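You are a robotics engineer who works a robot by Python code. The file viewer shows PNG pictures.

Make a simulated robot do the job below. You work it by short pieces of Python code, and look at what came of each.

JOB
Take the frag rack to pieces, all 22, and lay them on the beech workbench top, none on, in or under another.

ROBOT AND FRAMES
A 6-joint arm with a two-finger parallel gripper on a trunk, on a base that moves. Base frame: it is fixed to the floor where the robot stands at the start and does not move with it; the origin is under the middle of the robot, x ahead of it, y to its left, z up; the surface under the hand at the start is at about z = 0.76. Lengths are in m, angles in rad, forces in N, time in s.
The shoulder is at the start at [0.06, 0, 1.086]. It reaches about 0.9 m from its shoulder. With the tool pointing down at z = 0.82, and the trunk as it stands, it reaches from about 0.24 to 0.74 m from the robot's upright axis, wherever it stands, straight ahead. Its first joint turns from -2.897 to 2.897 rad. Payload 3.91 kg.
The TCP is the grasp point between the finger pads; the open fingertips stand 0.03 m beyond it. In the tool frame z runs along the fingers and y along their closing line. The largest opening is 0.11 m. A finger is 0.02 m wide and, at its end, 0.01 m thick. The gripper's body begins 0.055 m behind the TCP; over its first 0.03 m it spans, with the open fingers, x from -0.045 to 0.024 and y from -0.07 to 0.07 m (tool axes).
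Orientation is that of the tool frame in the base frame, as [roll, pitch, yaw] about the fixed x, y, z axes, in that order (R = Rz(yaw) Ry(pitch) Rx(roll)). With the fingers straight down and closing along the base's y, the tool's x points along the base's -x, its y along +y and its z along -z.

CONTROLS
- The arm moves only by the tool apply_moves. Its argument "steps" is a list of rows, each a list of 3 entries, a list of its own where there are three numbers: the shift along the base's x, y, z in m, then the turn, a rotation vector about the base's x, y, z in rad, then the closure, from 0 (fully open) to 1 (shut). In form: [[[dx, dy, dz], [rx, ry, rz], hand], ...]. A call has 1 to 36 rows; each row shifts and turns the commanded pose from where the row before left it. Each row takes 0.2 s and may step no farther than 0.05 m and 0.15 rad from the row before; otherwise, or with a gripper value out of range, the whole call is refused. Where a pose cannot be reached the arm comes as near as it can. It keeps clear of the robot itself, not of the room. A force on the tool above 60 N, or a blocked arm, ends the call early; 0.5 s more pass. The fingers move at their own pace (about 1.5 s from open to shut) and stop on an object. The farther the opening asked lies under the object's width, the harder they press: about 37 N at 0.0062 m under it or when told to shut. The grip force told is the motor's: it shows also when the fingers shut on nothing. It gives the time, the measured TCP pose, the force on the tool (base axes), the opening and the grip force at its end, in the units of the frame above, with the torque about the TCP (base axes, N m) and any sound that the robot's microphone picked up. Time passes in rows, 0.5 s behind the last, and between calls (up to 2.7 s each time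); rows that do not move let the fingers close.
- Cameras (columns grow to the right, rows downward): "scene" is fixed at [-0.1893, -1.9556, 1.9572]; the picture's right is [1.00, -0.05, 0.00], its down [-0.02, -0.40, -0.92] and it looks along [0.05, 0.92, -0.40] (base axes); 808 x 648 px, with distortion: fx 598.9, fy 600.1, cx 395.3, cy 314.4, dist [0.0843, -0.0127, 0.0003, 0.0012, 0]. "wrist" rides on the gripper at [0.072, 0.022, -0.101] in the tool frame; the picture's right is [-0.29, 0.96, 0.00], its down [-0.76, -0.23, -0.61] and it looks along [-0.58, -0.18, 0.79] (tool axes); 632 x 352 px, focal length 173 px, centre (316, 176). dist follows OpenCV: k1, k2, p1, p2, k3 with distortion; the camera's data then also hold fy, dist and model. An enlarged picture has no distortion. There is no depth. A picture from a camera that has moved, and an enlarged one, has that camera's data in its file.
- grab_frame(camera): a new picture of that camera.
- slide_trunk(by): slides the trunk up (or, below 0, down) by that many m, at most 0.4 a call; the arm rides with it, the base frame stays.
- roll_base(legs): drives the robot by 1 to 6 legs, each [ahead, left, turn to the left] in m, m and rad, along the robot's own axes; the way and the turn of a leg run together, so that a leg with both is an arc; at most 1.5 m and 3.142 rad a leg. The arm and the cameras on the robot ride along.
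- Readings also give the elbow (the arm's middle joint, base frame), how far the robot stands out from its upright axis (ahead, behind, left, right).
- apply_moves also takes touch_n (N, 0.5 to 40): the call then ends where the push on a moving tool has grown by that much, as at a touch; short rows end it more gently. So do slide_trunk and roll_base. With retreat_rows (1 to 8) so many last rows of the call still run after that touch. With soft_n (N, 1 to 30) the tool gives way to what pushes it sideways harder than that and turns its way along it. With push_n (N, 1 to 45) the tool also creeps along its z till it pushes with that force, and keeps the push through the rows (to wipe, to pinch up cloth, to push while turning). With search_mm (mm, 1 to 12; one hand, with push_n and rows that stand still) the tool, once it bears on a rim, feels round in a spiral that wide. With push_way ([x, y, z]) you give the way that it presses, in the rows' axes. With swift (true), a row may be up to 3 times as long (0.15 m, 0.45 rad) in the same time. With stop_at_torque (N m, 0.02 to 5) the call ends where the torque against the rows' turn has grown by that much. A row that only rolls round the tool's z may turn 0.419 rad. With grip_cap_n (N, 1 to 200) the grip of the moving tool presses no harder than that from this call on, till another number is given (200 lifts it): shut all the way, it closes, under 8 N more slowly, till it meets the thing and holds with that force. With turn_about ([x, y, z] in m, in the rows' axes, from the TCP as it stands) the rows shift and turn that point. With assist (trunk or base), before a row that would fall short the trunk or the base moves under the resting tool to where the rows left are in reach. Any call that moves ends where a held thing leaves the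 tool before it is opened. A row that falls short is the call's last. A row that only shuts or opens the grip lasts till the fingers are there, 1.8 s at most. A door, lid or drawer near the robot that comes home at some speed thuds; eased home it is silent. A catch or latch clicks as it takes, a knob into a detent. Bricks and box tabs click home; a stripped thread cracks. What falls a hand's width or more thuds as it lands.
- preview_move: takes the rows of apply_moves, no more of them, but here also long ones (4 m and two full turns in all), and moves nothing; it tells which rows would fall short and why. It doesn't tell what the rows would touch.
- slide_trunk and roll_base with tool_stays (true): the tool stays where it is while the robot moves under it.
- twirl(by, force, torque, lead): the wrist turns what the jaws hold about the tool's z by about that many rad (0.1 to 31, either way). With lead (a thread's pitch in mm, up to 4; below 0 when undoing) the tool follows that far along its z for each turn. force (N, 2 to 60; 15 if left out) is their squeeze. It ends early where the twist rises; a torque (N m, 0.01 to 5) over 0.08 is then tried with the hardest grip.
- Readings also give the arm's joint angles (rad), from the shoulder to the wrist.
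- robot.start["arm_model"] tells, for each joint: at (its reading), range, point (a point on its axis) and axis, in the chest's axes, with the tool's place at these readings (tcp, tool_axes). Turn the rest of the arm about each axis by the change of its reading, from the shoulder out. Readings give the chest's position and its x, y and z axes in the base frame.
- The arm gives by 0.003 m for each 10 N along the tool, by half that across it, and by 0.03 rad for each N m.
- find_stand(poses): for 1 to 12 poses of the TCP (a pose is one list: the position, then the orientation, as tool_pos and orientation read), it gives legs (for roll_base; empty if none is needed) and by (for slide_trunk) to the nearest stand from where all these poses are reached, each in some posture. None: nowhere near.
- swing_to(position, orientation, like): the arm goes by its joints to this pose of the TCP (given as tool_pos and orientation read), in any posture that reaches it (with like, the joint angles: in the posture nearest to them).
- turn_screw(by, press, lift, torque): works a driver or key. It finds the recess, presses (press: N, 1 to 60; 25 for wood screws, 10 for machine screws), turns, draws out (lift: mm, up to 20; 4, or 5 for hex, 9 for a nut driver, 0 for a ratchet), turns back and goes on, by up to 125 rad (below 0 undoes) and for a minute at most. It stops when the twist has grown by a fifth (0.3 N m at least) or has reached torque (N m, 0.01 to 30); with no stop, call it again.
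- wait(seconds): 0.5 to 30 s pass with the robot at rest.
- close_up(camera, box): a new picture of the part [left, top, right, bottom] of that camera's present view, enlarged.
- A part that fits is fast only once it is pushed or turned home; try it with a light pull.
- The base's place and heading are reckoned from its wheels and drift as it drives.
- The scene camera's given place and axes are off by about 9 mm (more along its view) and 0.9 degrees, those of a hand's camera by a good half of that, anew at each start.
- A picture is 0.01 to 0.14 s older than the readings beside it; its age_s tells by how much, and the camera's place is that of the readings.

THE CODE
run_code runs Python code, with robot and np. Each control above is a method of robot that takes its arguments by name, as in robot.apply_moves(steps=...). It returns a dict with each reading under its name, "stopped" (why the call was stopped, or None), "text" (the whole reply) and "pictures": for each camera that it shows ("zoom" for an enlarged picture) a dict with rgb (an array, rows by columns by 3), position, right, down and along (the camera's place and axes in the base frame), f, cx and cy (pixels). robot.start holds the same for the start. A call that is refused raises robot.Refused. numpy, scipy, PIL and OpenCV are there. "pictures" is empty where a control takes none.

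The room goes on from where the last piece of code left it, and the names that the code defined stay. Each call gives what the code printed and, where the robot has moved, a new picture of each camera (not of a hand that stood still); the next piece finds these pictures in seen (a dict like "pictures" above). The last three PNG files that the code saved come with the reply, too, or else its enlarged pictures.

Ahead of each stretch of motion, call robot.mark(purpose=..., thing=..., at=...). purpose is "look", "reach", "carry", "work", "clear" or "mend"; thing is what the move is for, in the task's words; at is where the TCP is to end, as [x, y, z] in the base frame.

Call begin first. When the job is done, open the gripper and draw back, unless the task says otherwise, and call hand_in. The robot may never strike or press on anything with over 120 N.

Request:
begin()

```text
The code runs in /workdir/runs/start0.
t: 0.0
tool_pos: [0.2983, -0.3292, 1.0751]
orientation: [-3.142, 0.0, -3.141]
ft_force: [0.3, 0.5, 0.0]
ft_torque: [0.0, 0.0, -0.01]
grip_width: 0.1102
finger_force: 0.1
joint angles: [0.946, 0.379, 0.0, 1.58, 0.0, 1.183, -0.946]
elbow: [0.1225, -0.0881, 1.4332]
trunk travel left (down, up): [-0.526, 0.064]
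robot x, y, heading: [0.0001, 0.0006, 0.0]
stands out: [0.352, 0.296, 0.296, 0.4]
chest position: [-0.0007, -0.0007, 1.0859]
chest axes: [[1.0, 0.0, -0.0002], [0.0, 1.0, 0.0002], [0.0002, -0.0002, 1.0]]
at 0 s; pictures: scene, wrist
```

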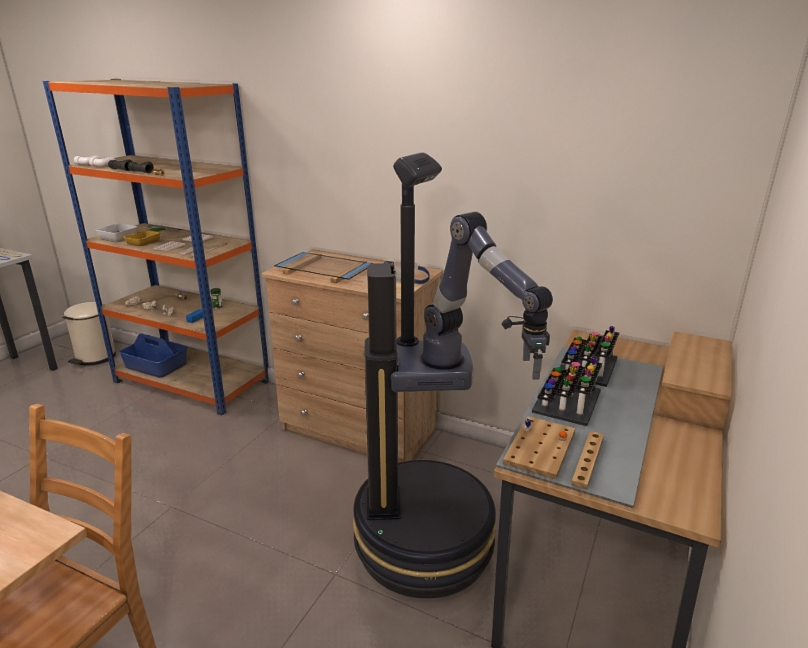

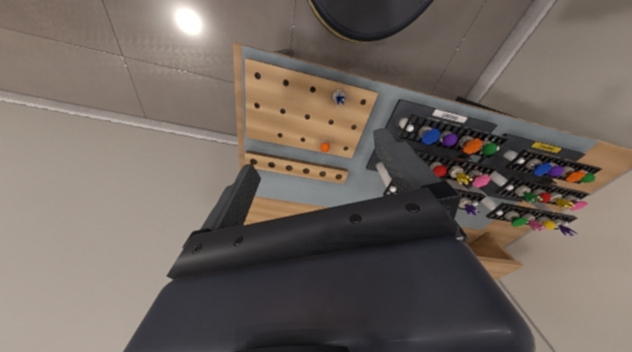

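```python
print(robot.start.keys())
print(robot.start['arm_model'])
for k,p in robot.start['pictures'].items():
    print(k,{a:b for a,b in p.items() if a!='rgb'})
from PIL import Image
r=robot.close_up(camera='scene',box=[490,310,690,510]); z0=r['pictures']['zoom']; print({a:b for a,b in z0.items() if a!='rgb'},z0['rgb'].shape)
Image.fromarray(z0['rgb']).save('a.png')
r=robot.close_up(camera='scene',box=[525,320,630,425]); z1=r['pictures']['zoom']
Image.fromarray(z1['rgb']).save('b.png')
r=robot.close_up(camera='wrist',box=[360,90,620,250]); z2=r['pictures']['zoom']
Image.fromarray(z2['rgb']).save('c.png')
print(r['text'])
```

```text
dict_keys(['stopped', 'text', 't', 'tool_pos', 'orientation', 'ft_force', 'ft_torque', 'grip_width', 'finger_force', 'joint angles', 'elbow', 'trunk travel left (down, up)', 'robot x, y, heading', 'stands out', 'chest position', 'chest axes', 'pictures', 'arm_model'])
{'at': [0.94527, 0.37961, 0.0, 1.57952, 0.0, 1.18246, -0.9451], 'range': [[-2.86234, 2.86234], [-1.46608, 2.05949], [0.0, 0.0], [0.03491, 2.6529], [-2.86234, 2.86234], [-2.00713, 2.00713], [-3.00197, 3.00197]], 'point': [[0.0598, 0.0002, -0.1655], [0.0598, 0.0003, 0.0002], [0.0834, -0.0325, 0.1016], [0.1224, -0.0864, 0.3494], [0.174, -0.1579, 0.281], [0.2979, -0.3293, 0.1945], [0.2979, -0.3293, 0.1245]], 'axis': [[0.0002, -0.0002, -1.0], [0.8106, 0.5856, 0.0], [0.0, 0.0, 0.0], [0.8106, 0.5856, 0.0], [0.5421, -0.7504, -0.3783], [0.8106, 0.5856, 0.0], [0.0002, -0.0003, -1.0]], 'slides': [False, False, False, False, False, False, False], 'tcp': [0.2979, -0.3294, -0.0105], 'tool_axes': [[-1.0, 0.0, -0.0002], [0.0, 1.0, -0.0003], [0.0002, -0.0003, -1.0]]}
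scene {'position': array([-0.1893, -1.9556,  1.9572]), 'right': array([ 0.9987, -0.05  ,  0.    ]), 'down': array([-0.0199, -0.3965, -0.9178]), 'along': array([ 0.0459,  0.9167, -0.397 ]), 'f': 598.9, 'cx': 395.3, 'cy': 314.4, 'fy': 600.1, 'dist': array([ 0.0843, -0.0127,  0.0003,  0.0012,  0.    ]), 'model': 'radial', 'age_s': 0.09}
wrist {'position': array([ 0.2262, -0.3079,  1.1742]), 'right': array([2.887e-01, 9.574e-01, 9.000e-04]), 'down': array([ 0.76  , -0.2299,  0.6079]), 'along': array([ 0.5822, -0.1749, -0.794 ]), 'f': 172.8, 'cx': 316.0, 'cy': 176.0, 'age_s': 0.101}
{'position': array([-0.1893, -1.9556,  1.9572]), 'right': array([ 0.9987, -0.05  ,  0.    ]), 'down': array([-0.0199, -0.3965, -0.9178]), 'along': array([ 0.0459,  0.9167, -0.397 ]), 'f': 1964.7, 'cx': -223.2, 'cy': 14.2, 'age_s': 0.09} (648, 808, 3)
2.20 times; it has an f, cx and cy of its own
at 0 s; pictures: a.png, b.png, c.png
```

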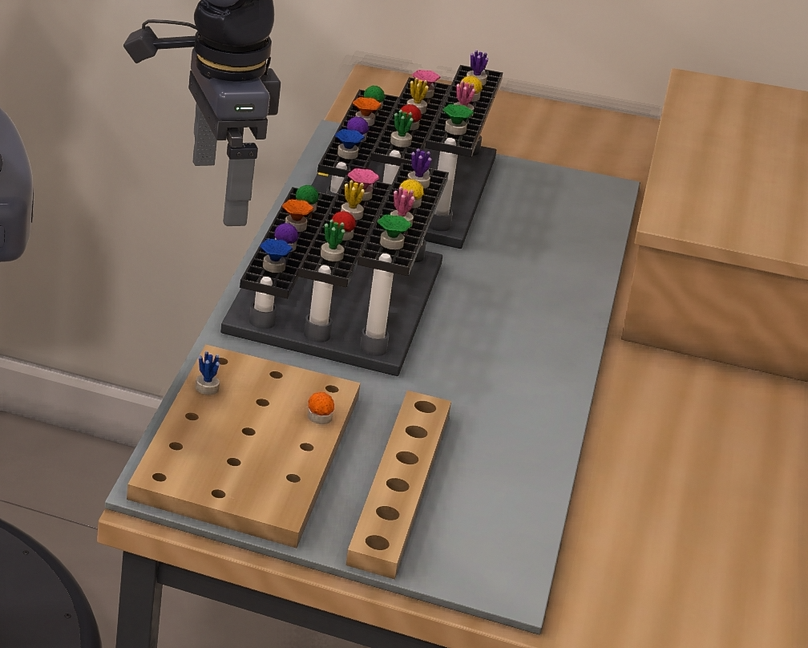

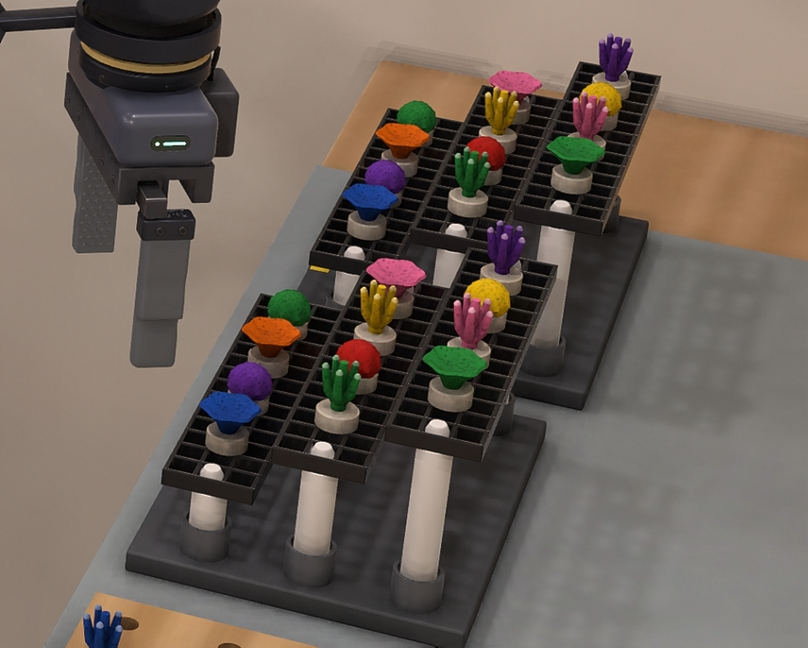

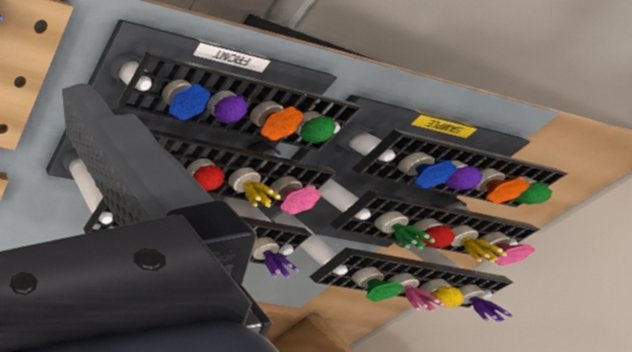

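```python
import cv2
def ray(p,u,v):
    if 'dist' in p and p.get('dist') is not None:
        K=np.array([[p['f'],0,p['cx']],[0,p.get('fy',p['f']),p['cy']],[0,0,1]])
        x,y=cv2.undistortPoints(np.array([[[u,v]]],float),K,np.array(p['dist']))[0,0]
    else:
        x=(u-p['cx'])/p['f']; y=(v-p['cy'])/p['f']
    d=np.array(p['along'])+x*np.array(p['right'])+y*np.array(p['down'])
    return np.array(p['position']),d/np.linalg.norm(d)
def onz(p,u,v,z):
    o,d=ray(p,u,v); return o+d*(z-o[2])/d[2]
def proj(p,X):
    X=np.array(X,float)-p['position']
    x=X@p['right']/(X@p['along']); y=X@p['down']/(X@p['along'])
    if 'dist' in p:
        k1,k2,p1,p2,k3=p['dist']; r2=x*x+y*y; s=1+k1*r2+k2*r2*r2
        x,y=x*s+2*p1*x*y+p2*(r2+2*x*x), y*s+p1*(r2+2*y*y)+2*p2*x*y
    return np.array([p['cx']+p['f']*x,p['cy']+p.get('fy',p['f'])*y])
np.set_printoptions(precision=4,suppress=True,linewidth=150)
S=robot.start['pictures']['scene']; W=robot.start['pictures']['wrist']
for n,(u,v) in dict(b1=(495,470),b2=(721,541),b3=(574,331),m1=(497,465),m2=(634,505),m3=(664,365),riser1=(654,414),riser2=(724,430)).items():
    print(n,onz(S,u,v,0.76))
for n,(u,v) in dict(base1=(222,335),base2=(398,375),base3=(442,260),sb2=(461,247),sb3=(495,152),bd1=(128,498),bd2=(297,545),st1=(348,567),st2=(393,576),matfar=(323,121)).items():
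    print(n,onz(z0,u,v,0.76))
for n,(u,v) in dict(b1=(234,44),b2=(632,150),board=(246,59),b=(378,93),base=(400,100),base2=(497,125)).items():
    print(n,onz(W,u,v,0.76))
def zoom(cam,box,name=None):
    r=robot.close_up(camera=cam,box=[int(b) for b in box]); p=r['pictures']['zoom']
    if name: Image.fromarray(p['rgb']).save(name)
    return p
z3=zoom('scene',[480,300,760,570],'a.png')
z4=zoom('wrist',[380,90,510,200],'b.png')
z5=zoom('wrist',[220,30,420,230],'c.png')
```

```text
b1 [ 0.1995 -0.4302  0.76  ]
b2 [ 0.7322 -0.7362  0.76  ]
b3 [0.7773 0.5713 0.76  ]
m1 [ 0.2109 -0.406   0.76  ]
m2 [ 0.5637 -0.5977  0.76  ]
m3 [1.0367 0.2258 0.76  ]
riser1 [ 0.8318 -0.1357  0.76  ]
riser2 [ 1.0214 -0.2395  0.76  ]
base1 [ 0.3995 -0.1153  0.76  ]
base2 [ 0.5686 -0.2026  0.76  ]
base3 [0.7032 0.033  0.76  ]
sb2 [0.7371 0.062  0.76  ]
sb3 [0.8735 0.3035 0.76  ]
bd1 [ 0.2325 -0.3988  0.76  ]
bd2 [ 0.3768 -0.4774  0.76  ]
st1 [ 0.4148 -0.5111  0.76  ]
st2 [ 0.4524 -0.5257  0.76  ]
matfar [0.6746 0.4052 0.76  ]
b1 [ 0.1817 -0.4572  0.76  ]
b2 [0.6929 0.4469 0.76  ]
board [ 0.2093 -0.4477  0.76  ]
b [ 0.3486 -0.2014  0.76  ]
base [ 0.3778 -0.155   0.76  ]
base2 [0.5074 0.0736 0.76  ]
at 0 s; pictures: a.png, b.png, c.png
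```

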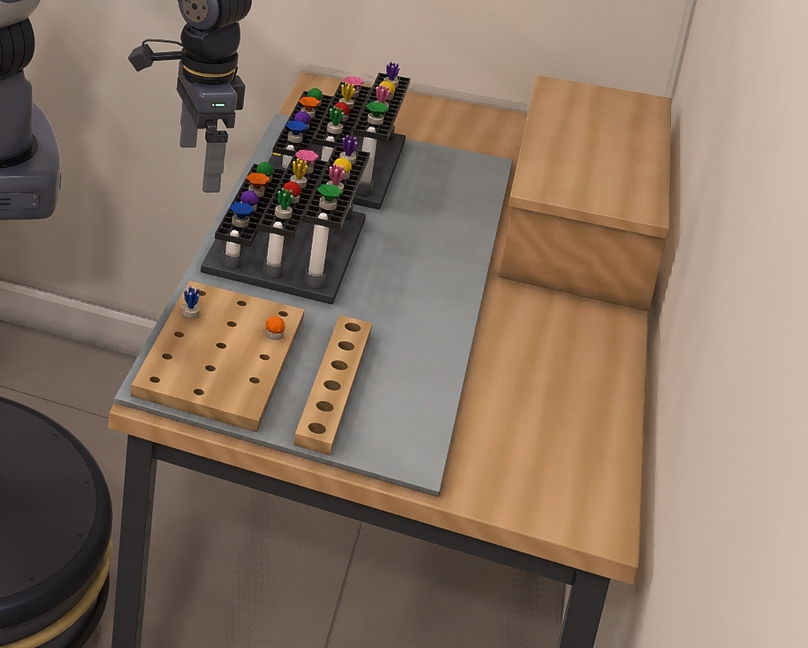

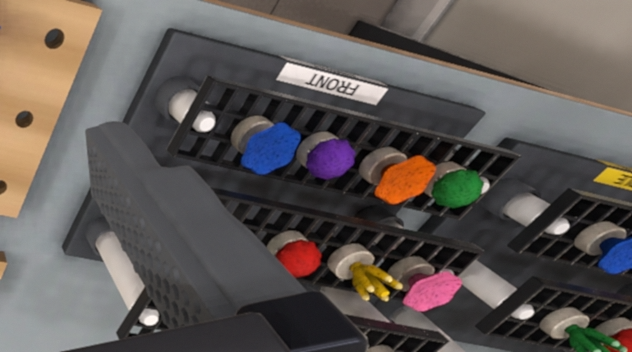

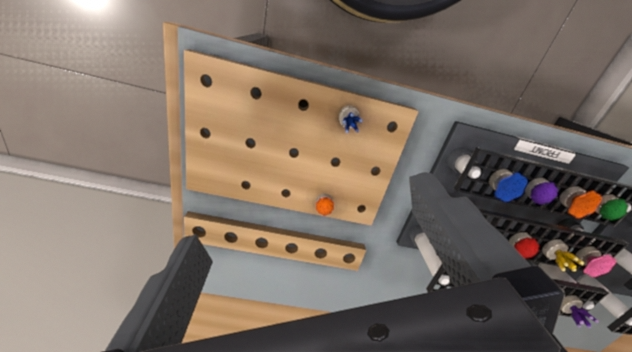

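```python
za=zoom('scene',[528,365,608,425],'a.png')
zb=zoom('scene',[600,470,680,530],'b.png')
zc=zoom('scene',[340,300,560,640],'c.png')
for z in (za,zb,zc): print(z['f'],z['cx'],z['cy'])
```

```text
6165.4 -1355.7 -496.8
6249.3 -2091.6 -1567.7
1169.1 298.3 28.0
at 0 s; pictures: a.png, b.png, c.png
```

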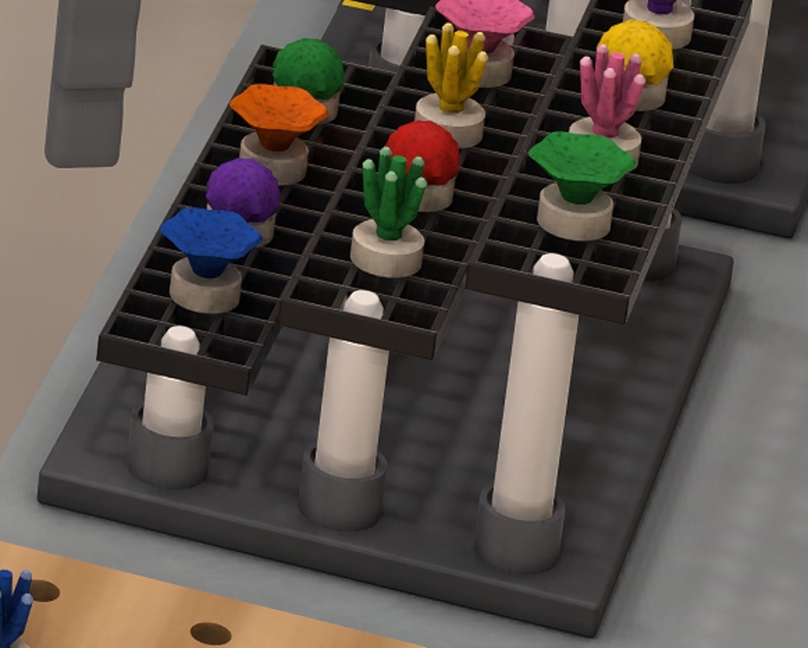

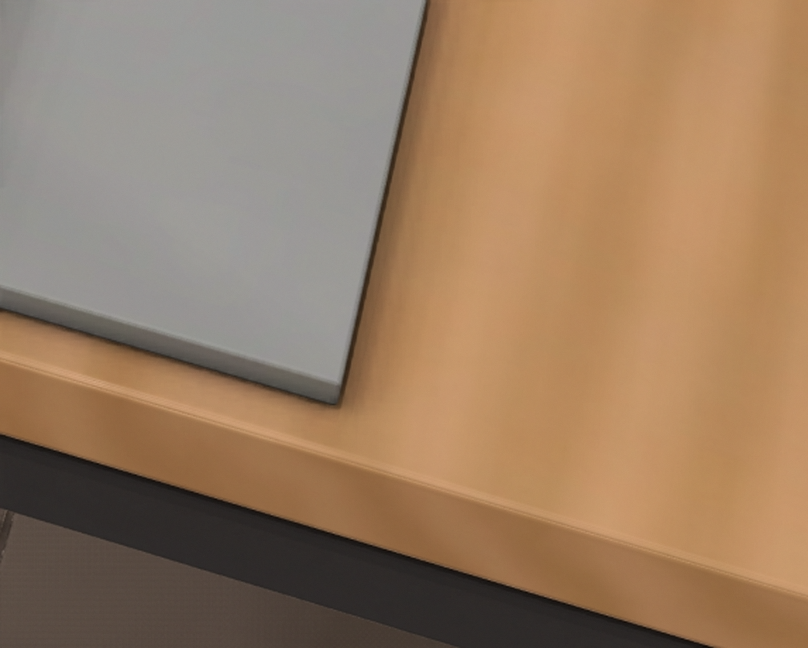

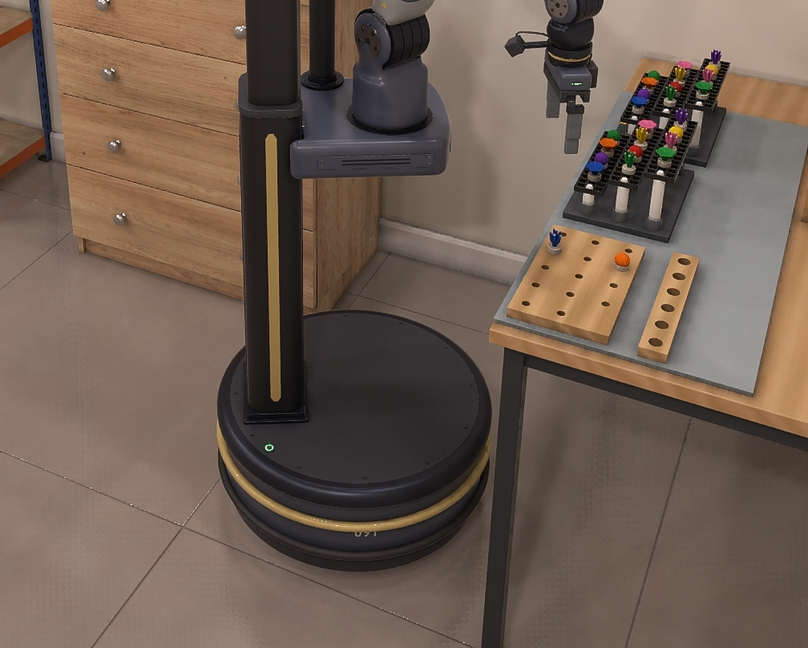

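```python
def big(p,name,s=2):
    im=Image.fromarray(p['rgb']); im=im.resize((im.width*s,im.height*s),Image.LANCZOS); im.save(name)
w1=zoom('wrist',[385,95,505,162]); big(w1,'a.png')
w2=zoom('wrist',[360,150,500,228]); big(w2,'b.png')
s1=zoom('scene',[522,345,632,433]); big(s1,'c.png')
for z in (w1,w2,s1): print(z['f'],z['cx'],z['cy'],z['along'])
```

```text
908.0 -361.7 425.6 [ 0.5822 -0.1749 -0.794 ]
779.9 -198.5 117.3 [ 0.5822 -0.1749 -0.794 ]
4437.8 -926.3 -223.0 [ 0.0459  0.9167 -0.397 ]
at 0 s; pictures: a.png, b.png, c.png
```

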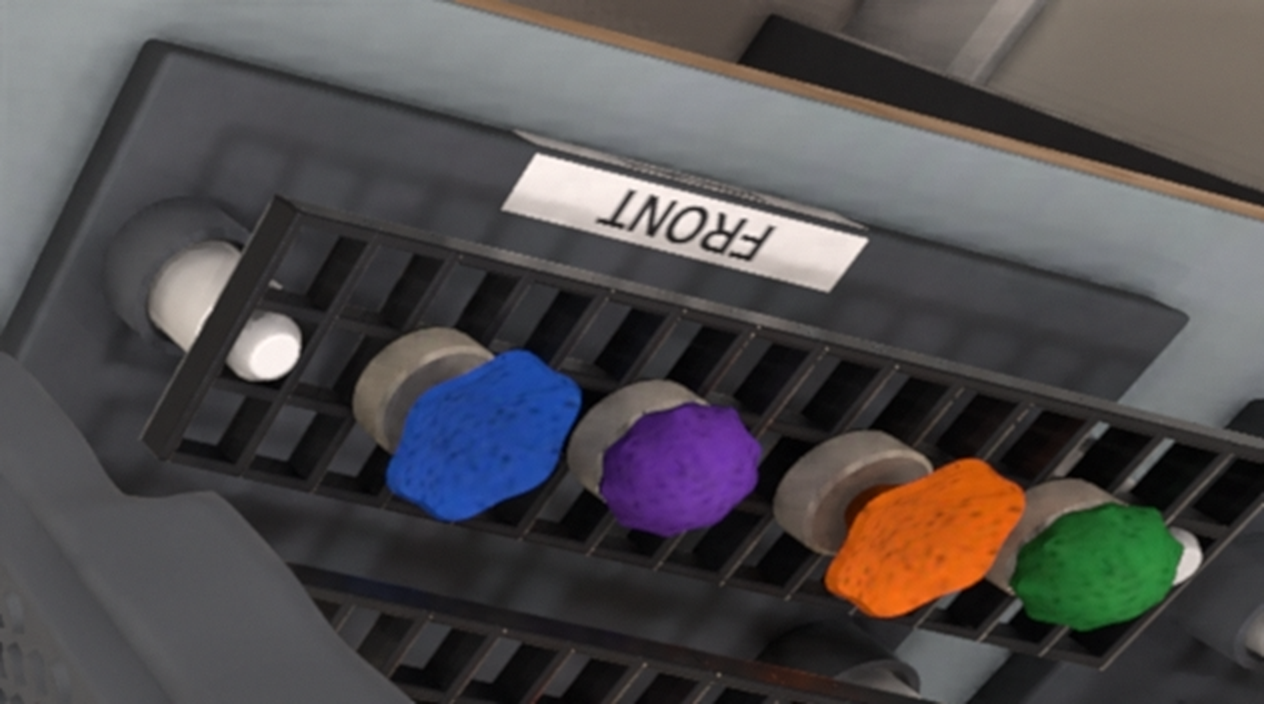

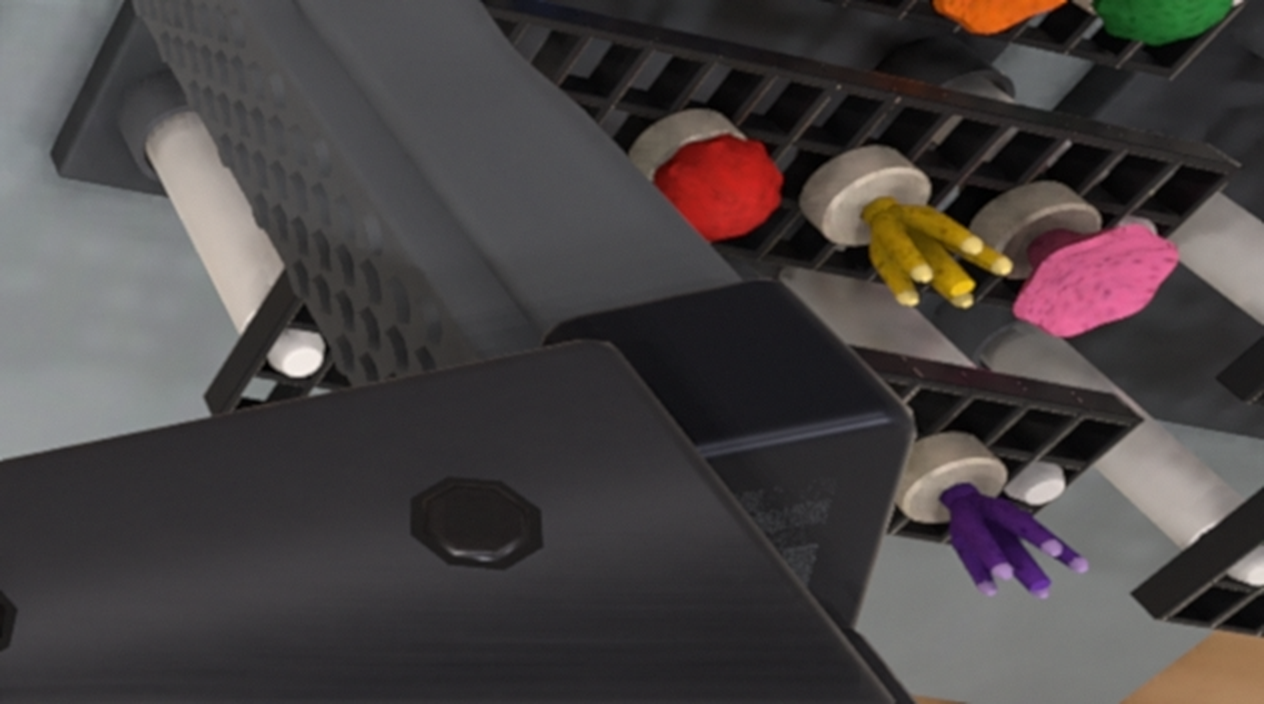

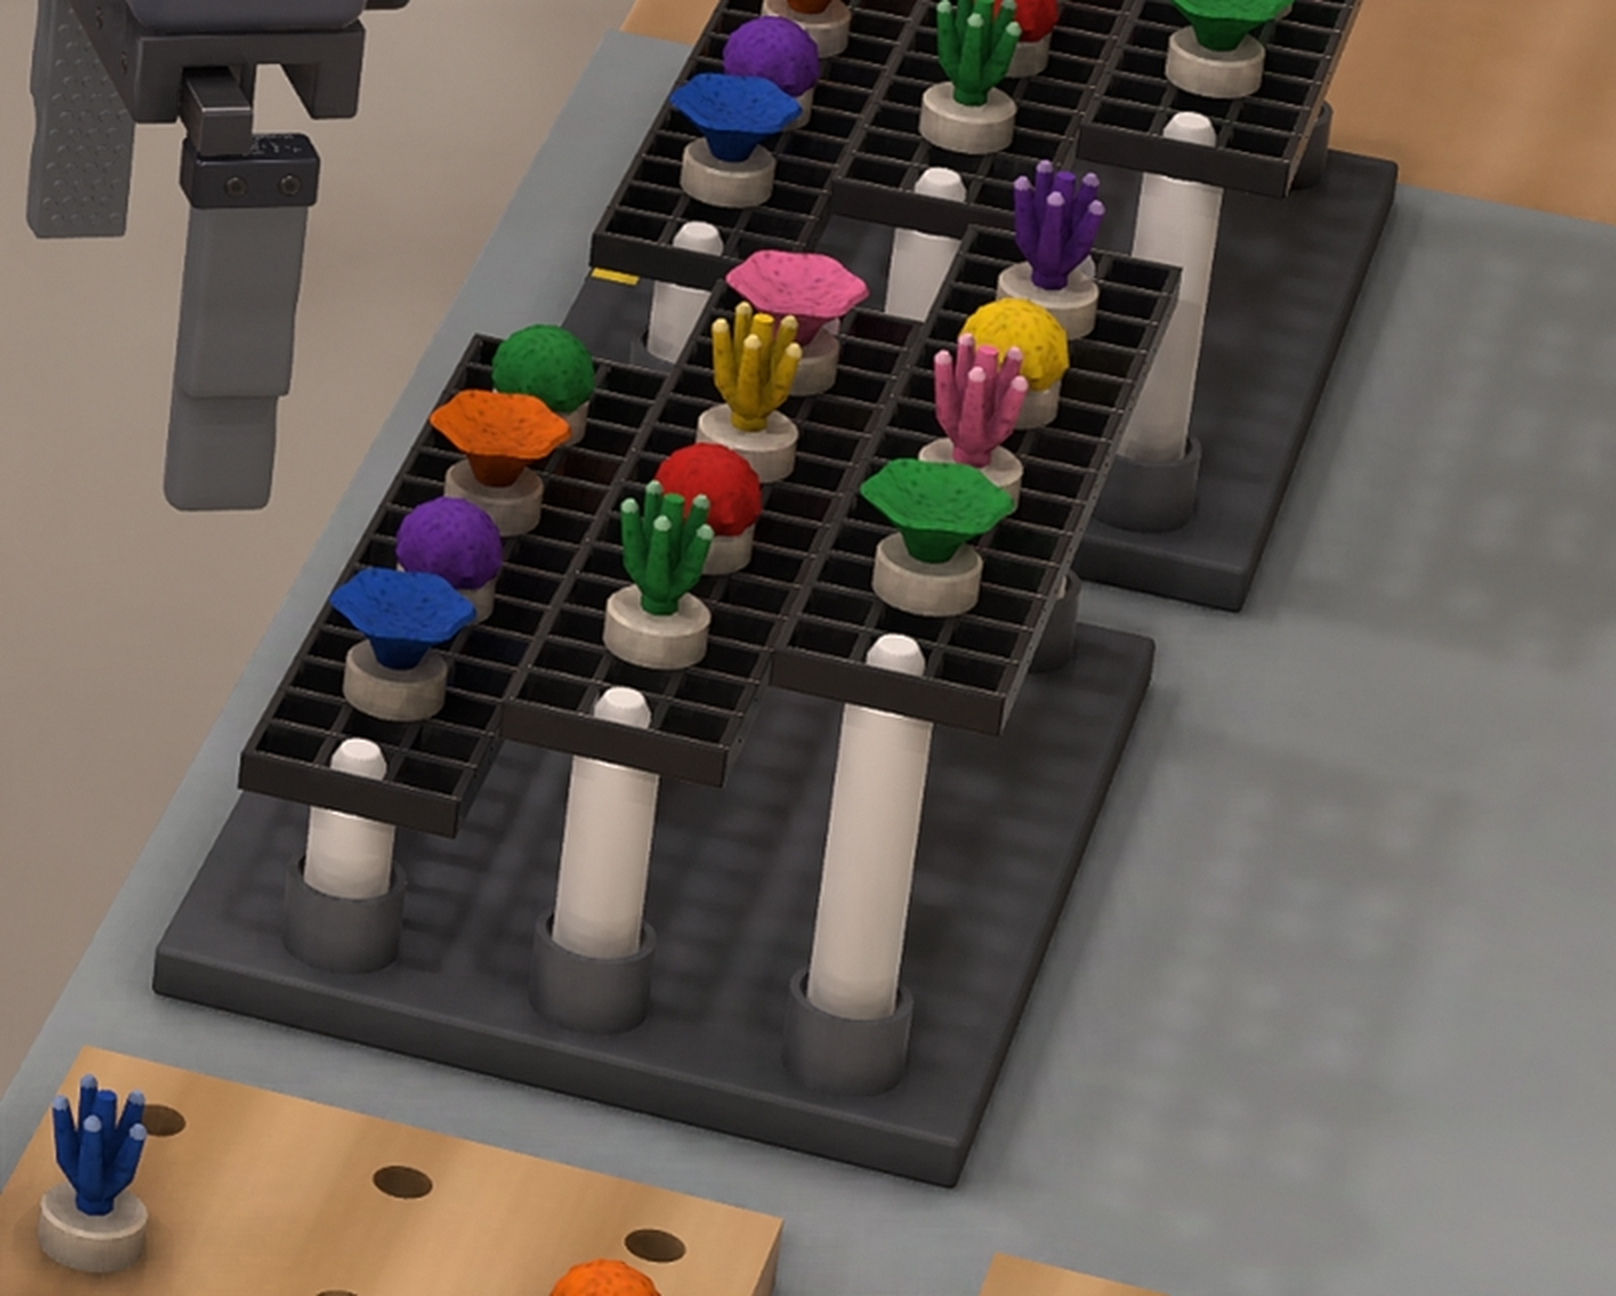

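```python
from scipy.spatial.transform import Rotation as Rot
from scipy.optimize import least_squares
def Rof(o): return Rot.from_euler('xyz',o).as_matrix()
def corr(p,e):
    # e: rotvec (camera axes), shift (camera axes)
    M=np.array([p['right'],p['down'],p['along']]).T
    U,_,Vt=np.linalg.svd(M); M=U@Vt
    M2=M@Rot.from_rotvec(e[:3]).as_matrix()
    q=dict(p); q['right'],q['down'],q['along']=M2.T; q['position']=np.array(p['position'])+M@e[3:6]
    return q
names=['x0','y0','yaw','zm','A','B','T','dA','a0','h0','dh','SW','SL','ST','peg','pb']
x0=np.array([0.545,-0.05,-0.5236,0.76,0.095,0.135,0.012,0.06,0.0,0.06,0.03,0.028,0.125,0.012,0.005,0.115])
def model(v):
    m=dict(zip(names,v)); c,s=np.cos(m['yaw']),np.sin(m['yaw'])
    P=lambda a,b,z: np.array([m['x0']+c*a-s*b,m['y0']+s*a+c*b,m['zm']+z])
    d={}
    for fa,sa in (('f',-1),('b',1)):
        for fb,sb in (('r',-1),('l',1)):
            d['P'+fa+fb+'t']=P(sa*m['A'],sb*m['B'],m['T']); d['P'+fa+fb+'b']=P(sa*m['A'],sb*m['B'],0)
            for k in range(3):
                a=m['a0']+(k-1)*m['dA']; h=m['h0']+k*m['dh']
                d[f'S{k}{fa}{fb}t']=P(a+sa*m['SW'],sb*m['SL'],h); d[f'S{k}{fa}{fb}b']=P(a+sa*m['SW'],sb*m['SL'],h-m['ST'])
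                d[f'G{k}{fb}']=P(a,sb*m['pb'],h+m['peg'])
    return d
obs=[('s',s1,dict(Pfrt=(156,951),Pfrb=(152,993),Pbrt=(963,1143),Pbrb=(956,1189),Pblt=(1155,640),Pblb=(1151,681),S0frt=(241,753),S0brt=(461,797),S0frb=(240,790),S0brb=(456,836),S0flt=(477,334),S1frt=(505,702),S1brt=(727,746),S1brb=(723,786),S2frt=(776,650),S2brt=(1004,697),S2brb=(999,735),S2flt=(967,226),S2blt=(1182,267),G0r=(359,749),G1r=(623,698),G2r=(896,645))),
('w',w1,dict(Pfrt=(166,46),Pflt=(1190,317),S0frt=(294,207),S0brt=(166,460),S0frb=(277,196),S0brb=(142,438),S0blt=(1104,667),G0r=(274,355))),
('w',w2,dict(Pbrt=(61,177),Pbrb=(51,155),G2r=(298,357),G2l=(1040,488),S1flt=(1238,167),S2flt=(1142,419),S0blt=(1172,77)))]
T0=np.array(robot.start['tool_pos']); R0=Rof(robot.start['orientation'])
fing=[('s',s1,T0+R0@np.array([0,-0.065,0.03]),(216,509)),('s',s1,T0+R0@np.array([0,0.055,0.03]),(76,237))]
def res(x):
    d=model(x[:16]); E={'s':x[16:22],'w':x[22:28]}; r=[]
    for c,p,o in obs:
        q=corr(p,E[c])
        for k,uv in o.items(): r+=list((proj(q,d[k])-np.array(uv)/2)/1.0)
    for c,p,X,uv in fing: r+=list((proj(corr(p,E[c]),X)-np.array(uv)/2)/2.0)
    r+=list(x[16:19]/0.01)+list(x[19:22]/0.008)+list(x[22:25]/0.006)+list(x[25:28]/0.004)
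    return np.array(r)
sol=least_squares(res,np.r_[x0,np.zeros(12)])
cov=np.linalg.inv(sol.jac.T@sol.jac); sd=np.sqrt(np.diag(cov))
for n,v,s in zip(names,sol.x,sd): print(n,round(v,4),round(s,4))
print(sol.x[16:22],sol.x[22:28]); print(np.round(sol.fun,1))
```

```text
x0 0.5134 0.0021
y0 -0.0879 0.0045
yaw -0.5175 0.0035
zm 0.7714 0.0029
A 0.0949 0.0005
B 0.1276 0.0007
T 0.0121 0.0004
dA 0.0596 0.0003
a0 0.0044 0.0002
h0 0.0654 0.0005
dh 0.0292 0.0002
SW 0.0257 0.0002
SL 0.1158 0.0007
ST 0.01 0.0003
peg 0.0023 0.0003
pb 0.1068 0.0007
[ 0.0007 -0.0081  0.0117  0.0032  0.0099  0.0003] [ 0.0065  0.0032  0.0038  0.0036  0.0021 -0.009 ]
[ 0.   0.4  0.1  0.9 -0.3  0.1  0.3 -0.7  0.6 -0.4 -0.2 -0.3  1.2 -1.2 -1.1  1.3  0.1 -1.6 -0.5 -0.1 -1.1 -0.1 -0.2 -0.9 -0.3  1.8 -0.4  0.3 -0.5
 -0.9 -0.1  0.3 -0.1  0.3  1.   0.1 -0.9  0.2  0.9  0.   0.8  0.3  0.8  0.6  1.   1.7  0.1 -1.8  2.6  2.  -2.5 -1.2 -0.7 -0.8  0.1 -0.4 -0.7  0.8
 -0.4 -0.7 -0.9 -0.4 -0.5 -0.3  1.   0.1  0.4  0.6  1.  -0.2 -0.5  0.1 -0.3  0.4  0.6  0.  -0.7 -0.4  0.1 -0.8  1.2  0.4  1.2  0.   1.1  0.5  0.6
  0.9  0.5 -2.2]
at 0 s; pictures: none, as the robot has not moved
```

```python
X=sol.x; ES=X[16:22].copy(); EW=X[22:28].copy(); m=dict(zip(names,X))
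yaw=m['yaw']; ea=np.array([np.cos(yaw),np.sin(yaw),0]); eb=np.array([-np.sin(yaw),np.cos(yaw),0])
def ab(P): return np.array([P@ea,P@eb,P[2]])
print('rack centre',ab(np.array([m['x0'],m['y0'],m['zm']])))
q=corr(z3,ES)
for n,(u,v),z in [('bench fr',(111,411),.763),('bench br',(636,569),.763),('bench fl',(300,72),.763),('mat fr',(114,399),.771),('mat br',(440,489),.771),('mat bl',(511,159),.771),('mat fl',(277,114),.771),('riser fr',(499,276),.763),('riser br',(649,309),.763),('bench left edge',(526,112),.763),('board fr',(132,394),.771),('board br',(258,429),.771),('strip fr',(295,445),.771),('strip br',(331,454),.771),('strip bl top',(371,320),.791),('board bl top',(304,310),.791),('sample br',(381,208),.771),('sample bl',(406,136),.783),('wall',(640,545),.763)]:
    print(n,ab(onz(q,u,v,z)))
for z in (0.88,0.9,0.92): print('riser top fr',ab(onz(q,510,197,z)),ab(onz(q,538,76,z)))
q=corr(zc,ES)
for z in (0.8,0.82,0.84,0.86): print('platform low edge',onz(q,443,174,z),onz(q,292,178,z))
print('leg',ab(onz(q,514,352,0.73)))
q=corr(zb,ES); print(ab(onz(q,342,382,.771)),[ab(onz(q,339,405,z)) for z in (.761,.763,.765)])
a=zoom('scene',[560,320,740,460]); big(a,'a.png')
b=zoom('wrist',[150,110,500,305]); big(b,'b.png')
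c=zoom('scene',[495,300,570,390]); big(c,'c.png')
```

```text
rack centre [0.4897 0.1776 0.7714]
bench fr [ 0.3764 -0.3045  0.763 ]
bench br [ 0.9795 -0.3161  0.763 ]
bench fl [0.375  0.8344 0.763 ]
mat fr [ 0.375  -0.2896  0.771 ]
mat br [ 0.7708 -0.285   0.771 ]
mat bl [0.7682 0.6166 0.771 ]
mat fl [0.3788 0.6193 0.771 ]
riser fr [0.7863 0.2419 0.763 ]
riser br [0.9831 0.2425 0.763 ]
bench left edge [0.7752 0.8336 0.763 ]
board fr [ 0.3926 -0.2696  0.771 ]
board br [ 0.5544 -0.2688  0.771 ]
strip fr [ 0.602  -0.2795  0.771 ]
strip br [ 0.6446 -0.2773  0.771 ]
strip bl top [0.6422 0.0026 0.791 ]
board bl top [ 0.5554 -0.0126  0.791 ]
sample br [0.6005 0.3562 0.771 ]
sample bl [0.6003 0.6039 0.783 ]
wall [ 0.9826 -0.2737  0.763 ]
riser top fr [0.7815 0.2693 0.88  ] [0.7848 0.7297 0.88  ]
riser top fr [0.782  0.2307 0.9   ] [0.7852 0.6824 0.9   ]
riser top fr [0.7824 0.192  0.92  ] [0.7856 0.6352 0.92  ]
platform low edge [ 0.1664 -0.0286  0.8   ] [-0.1229 -0.0231  0.8   ]
platform low edge [ 0.1603 -0.0623  0.82  ] [-0.124  -0.0568  0.82  ]
platform low edge [ 0.1541 -0.0959  0.84  ] [-0.1251 -0.0905  0.84  ]
platform low edge [ 0.148  -0.1296  0.86  ] [-0.1262 -0.1243  0.86  ]
leg [ 0.416  -0.3033  0.73  ]
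[ 0.7708 -0.2892  0.771 ] [array([ 0.771 , -0.2864,  0.761 ]), array([ 0.7711, -0.289 ,  0.763 ]), array([ 0.7712, -0.2915,  0.765 ])]
at 0 s; pictures: a.png, b.png, c.png
```

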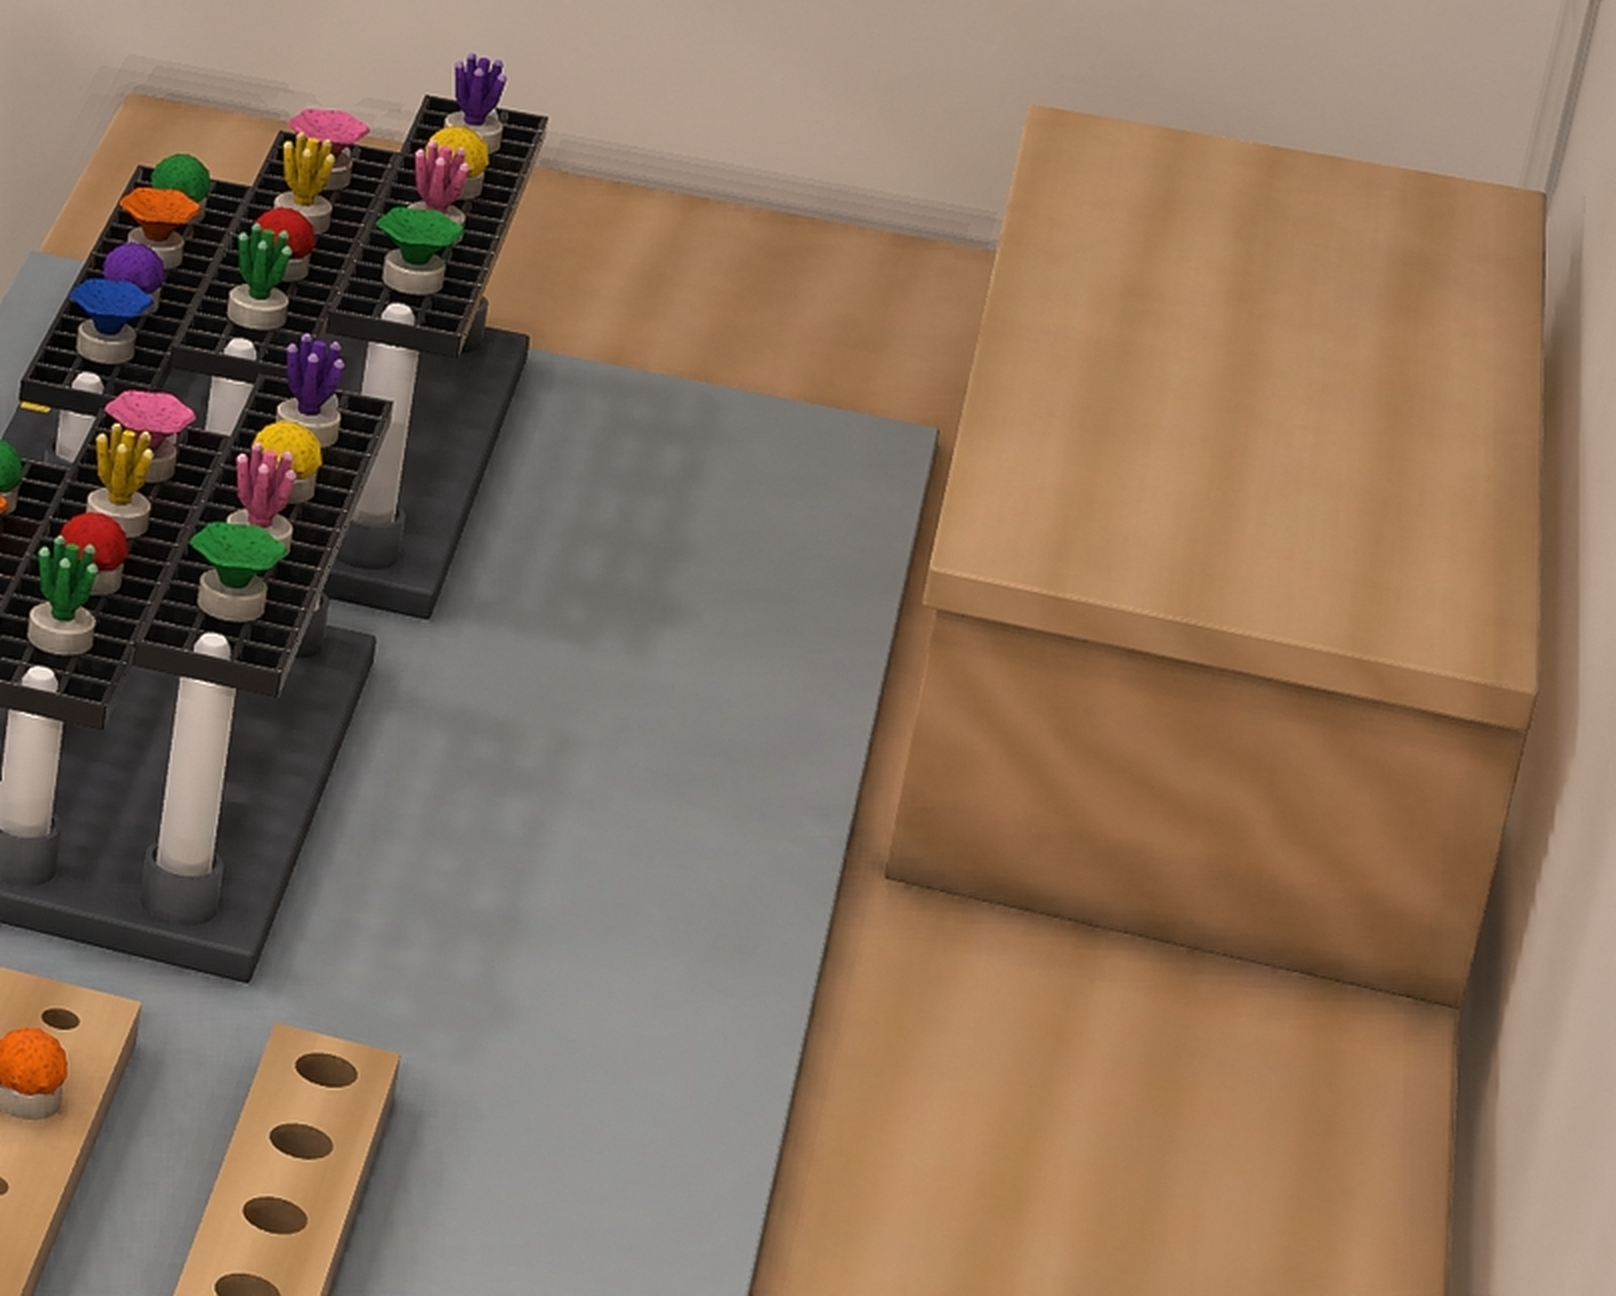

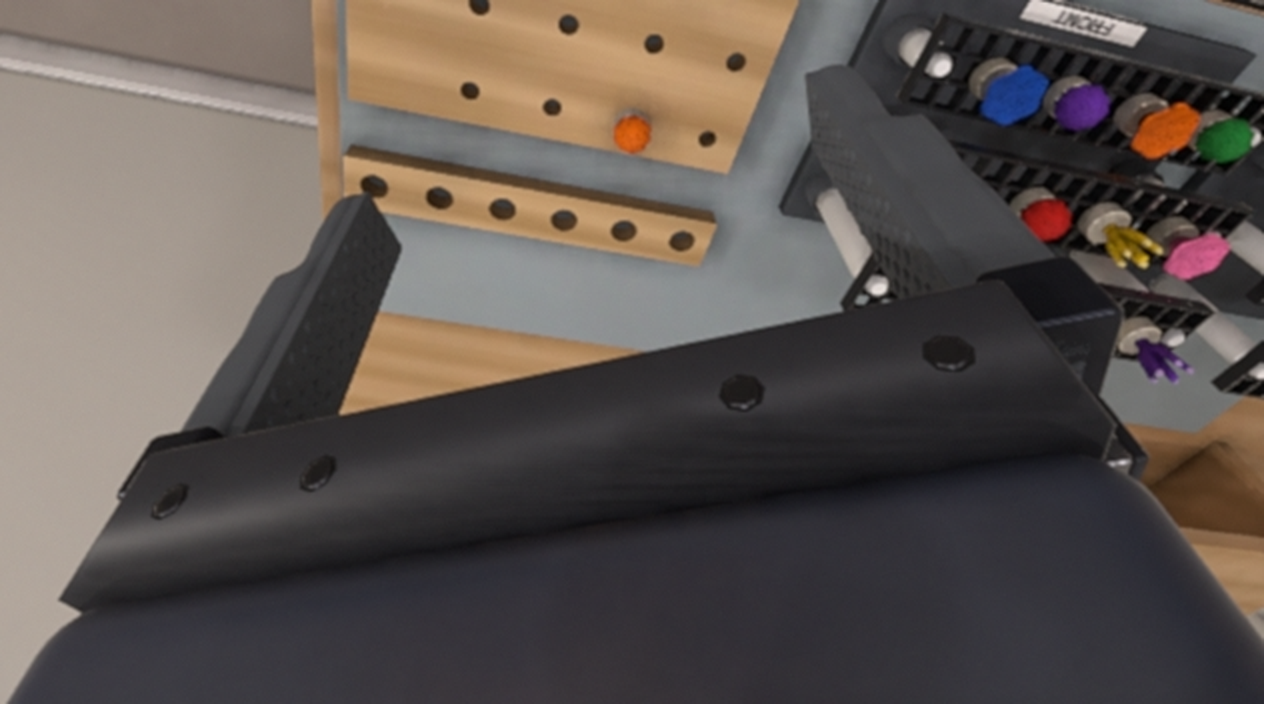

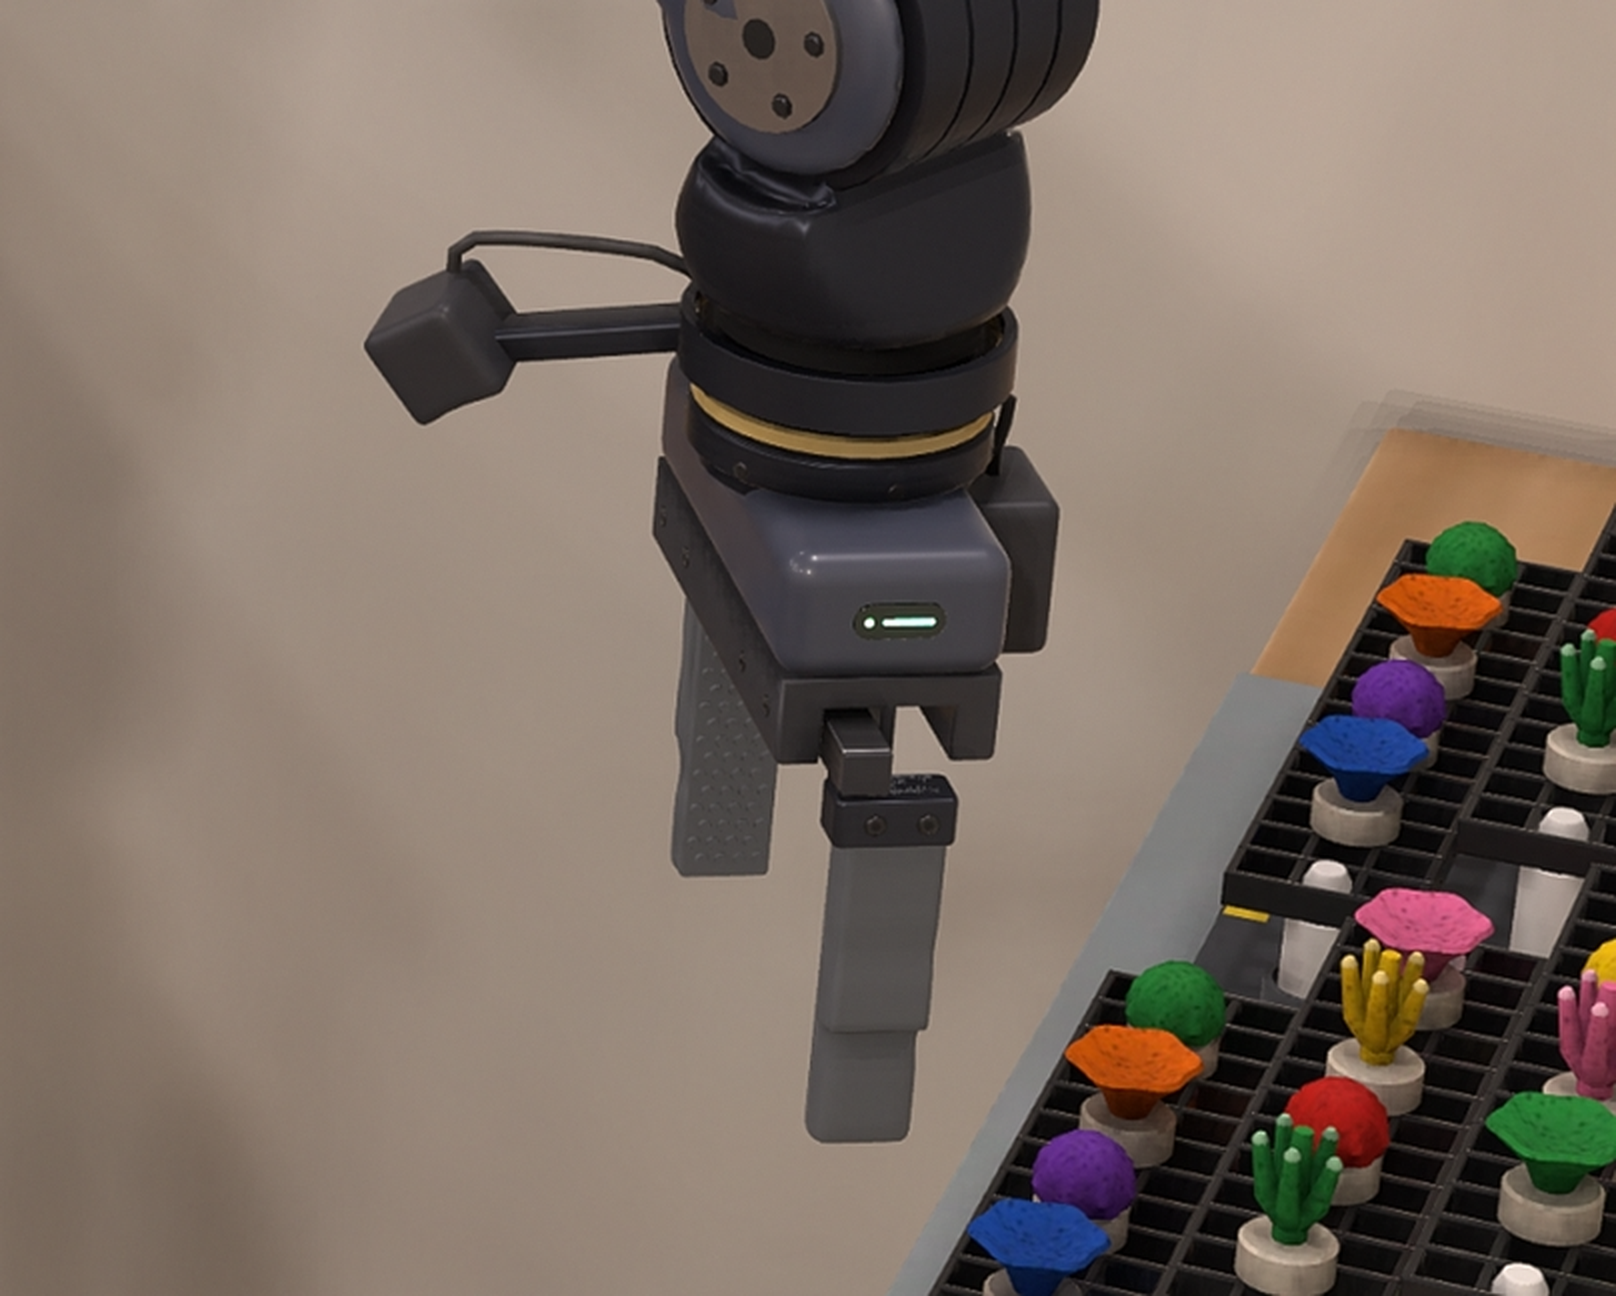

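```python
import time
zd=zoom('scene',[250,230,530,480]); big(zd,'a.png')
q=corr(S,ES)
for n,(u,v),z in [('chest front right',(402,464),0),('chest back right',(437,431),0),('chest front left',(282,431),0),('skirt',(470,440),0),('skirt2',(505,449),0)]:
    print(n,ab(onz(q,u,v,z)))
def rk(P): # rack frame
    return ab(P)-ab(np.array([m['x0'],m['y0'],m['zm']]))
q=corr(s1,ES)
tops={0:[(396,671),(446,586),(495,490),(540,403)],1:[(657,618),(707,528),(748,433),(790,349)],2:[(928,564),(970,468),(1010,383),(1048,291)]}
for k,l in tops.items():
    for u,v in l:
        r_=rk(onz(q,u/2,v/2,m['zm']+m['h0']+k*m['dh']+0.010)); print(k,r_,r_[1]/0.0178)
ze=zoom('scene',[560,358,604,393]); big(ze,'b.png')
zf=zoom('wrist',[270,30,460,140]); big(zf,'c.png')
```

```text
chest front right [-0.3457  0.4898  0.    ]
chest back right [-0.2993  0.8407  0.    ]
chest front left [-1.0903  0.4613  0.    ]
skirt [-0.1033  0.8417  0.    ]
skirt2 [0.0919 0.848  0.    ]
0 [-0.054  -0.0804  0.0754] -4.5158805181783475
0 [-0.053  -0.0348  0.0754] -1.9559994138986816
0 [-0.0535  0.0178  0.0754] 0.9982995624245766
0 [-0.0538  0.0673  0.0754] 3.7823308877564394
1 [ 0.0052 -0.0798  0.1046] -4.480649853162758
1 [ 0.0065 -0.0316  0.1046] -1.777138766741132
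1 [0.0054 0.0199 0.1046] 1.117304748477865
1 [0.0057 0.0678 0.1046] 3.808592503962756
2 [ 0.0647 -0.0794  0.1338] -4.462806479727212
2 [ 0.0647 -0.029   0.1338] -1.6314630368952976
2 [0.0653 0.0176 0.1338] 0.9875523839857008
2 [0.0649 0.0694 0.1338] 3.899075118631303
at 0 s; pictures: a.png, b.png, c.png
```

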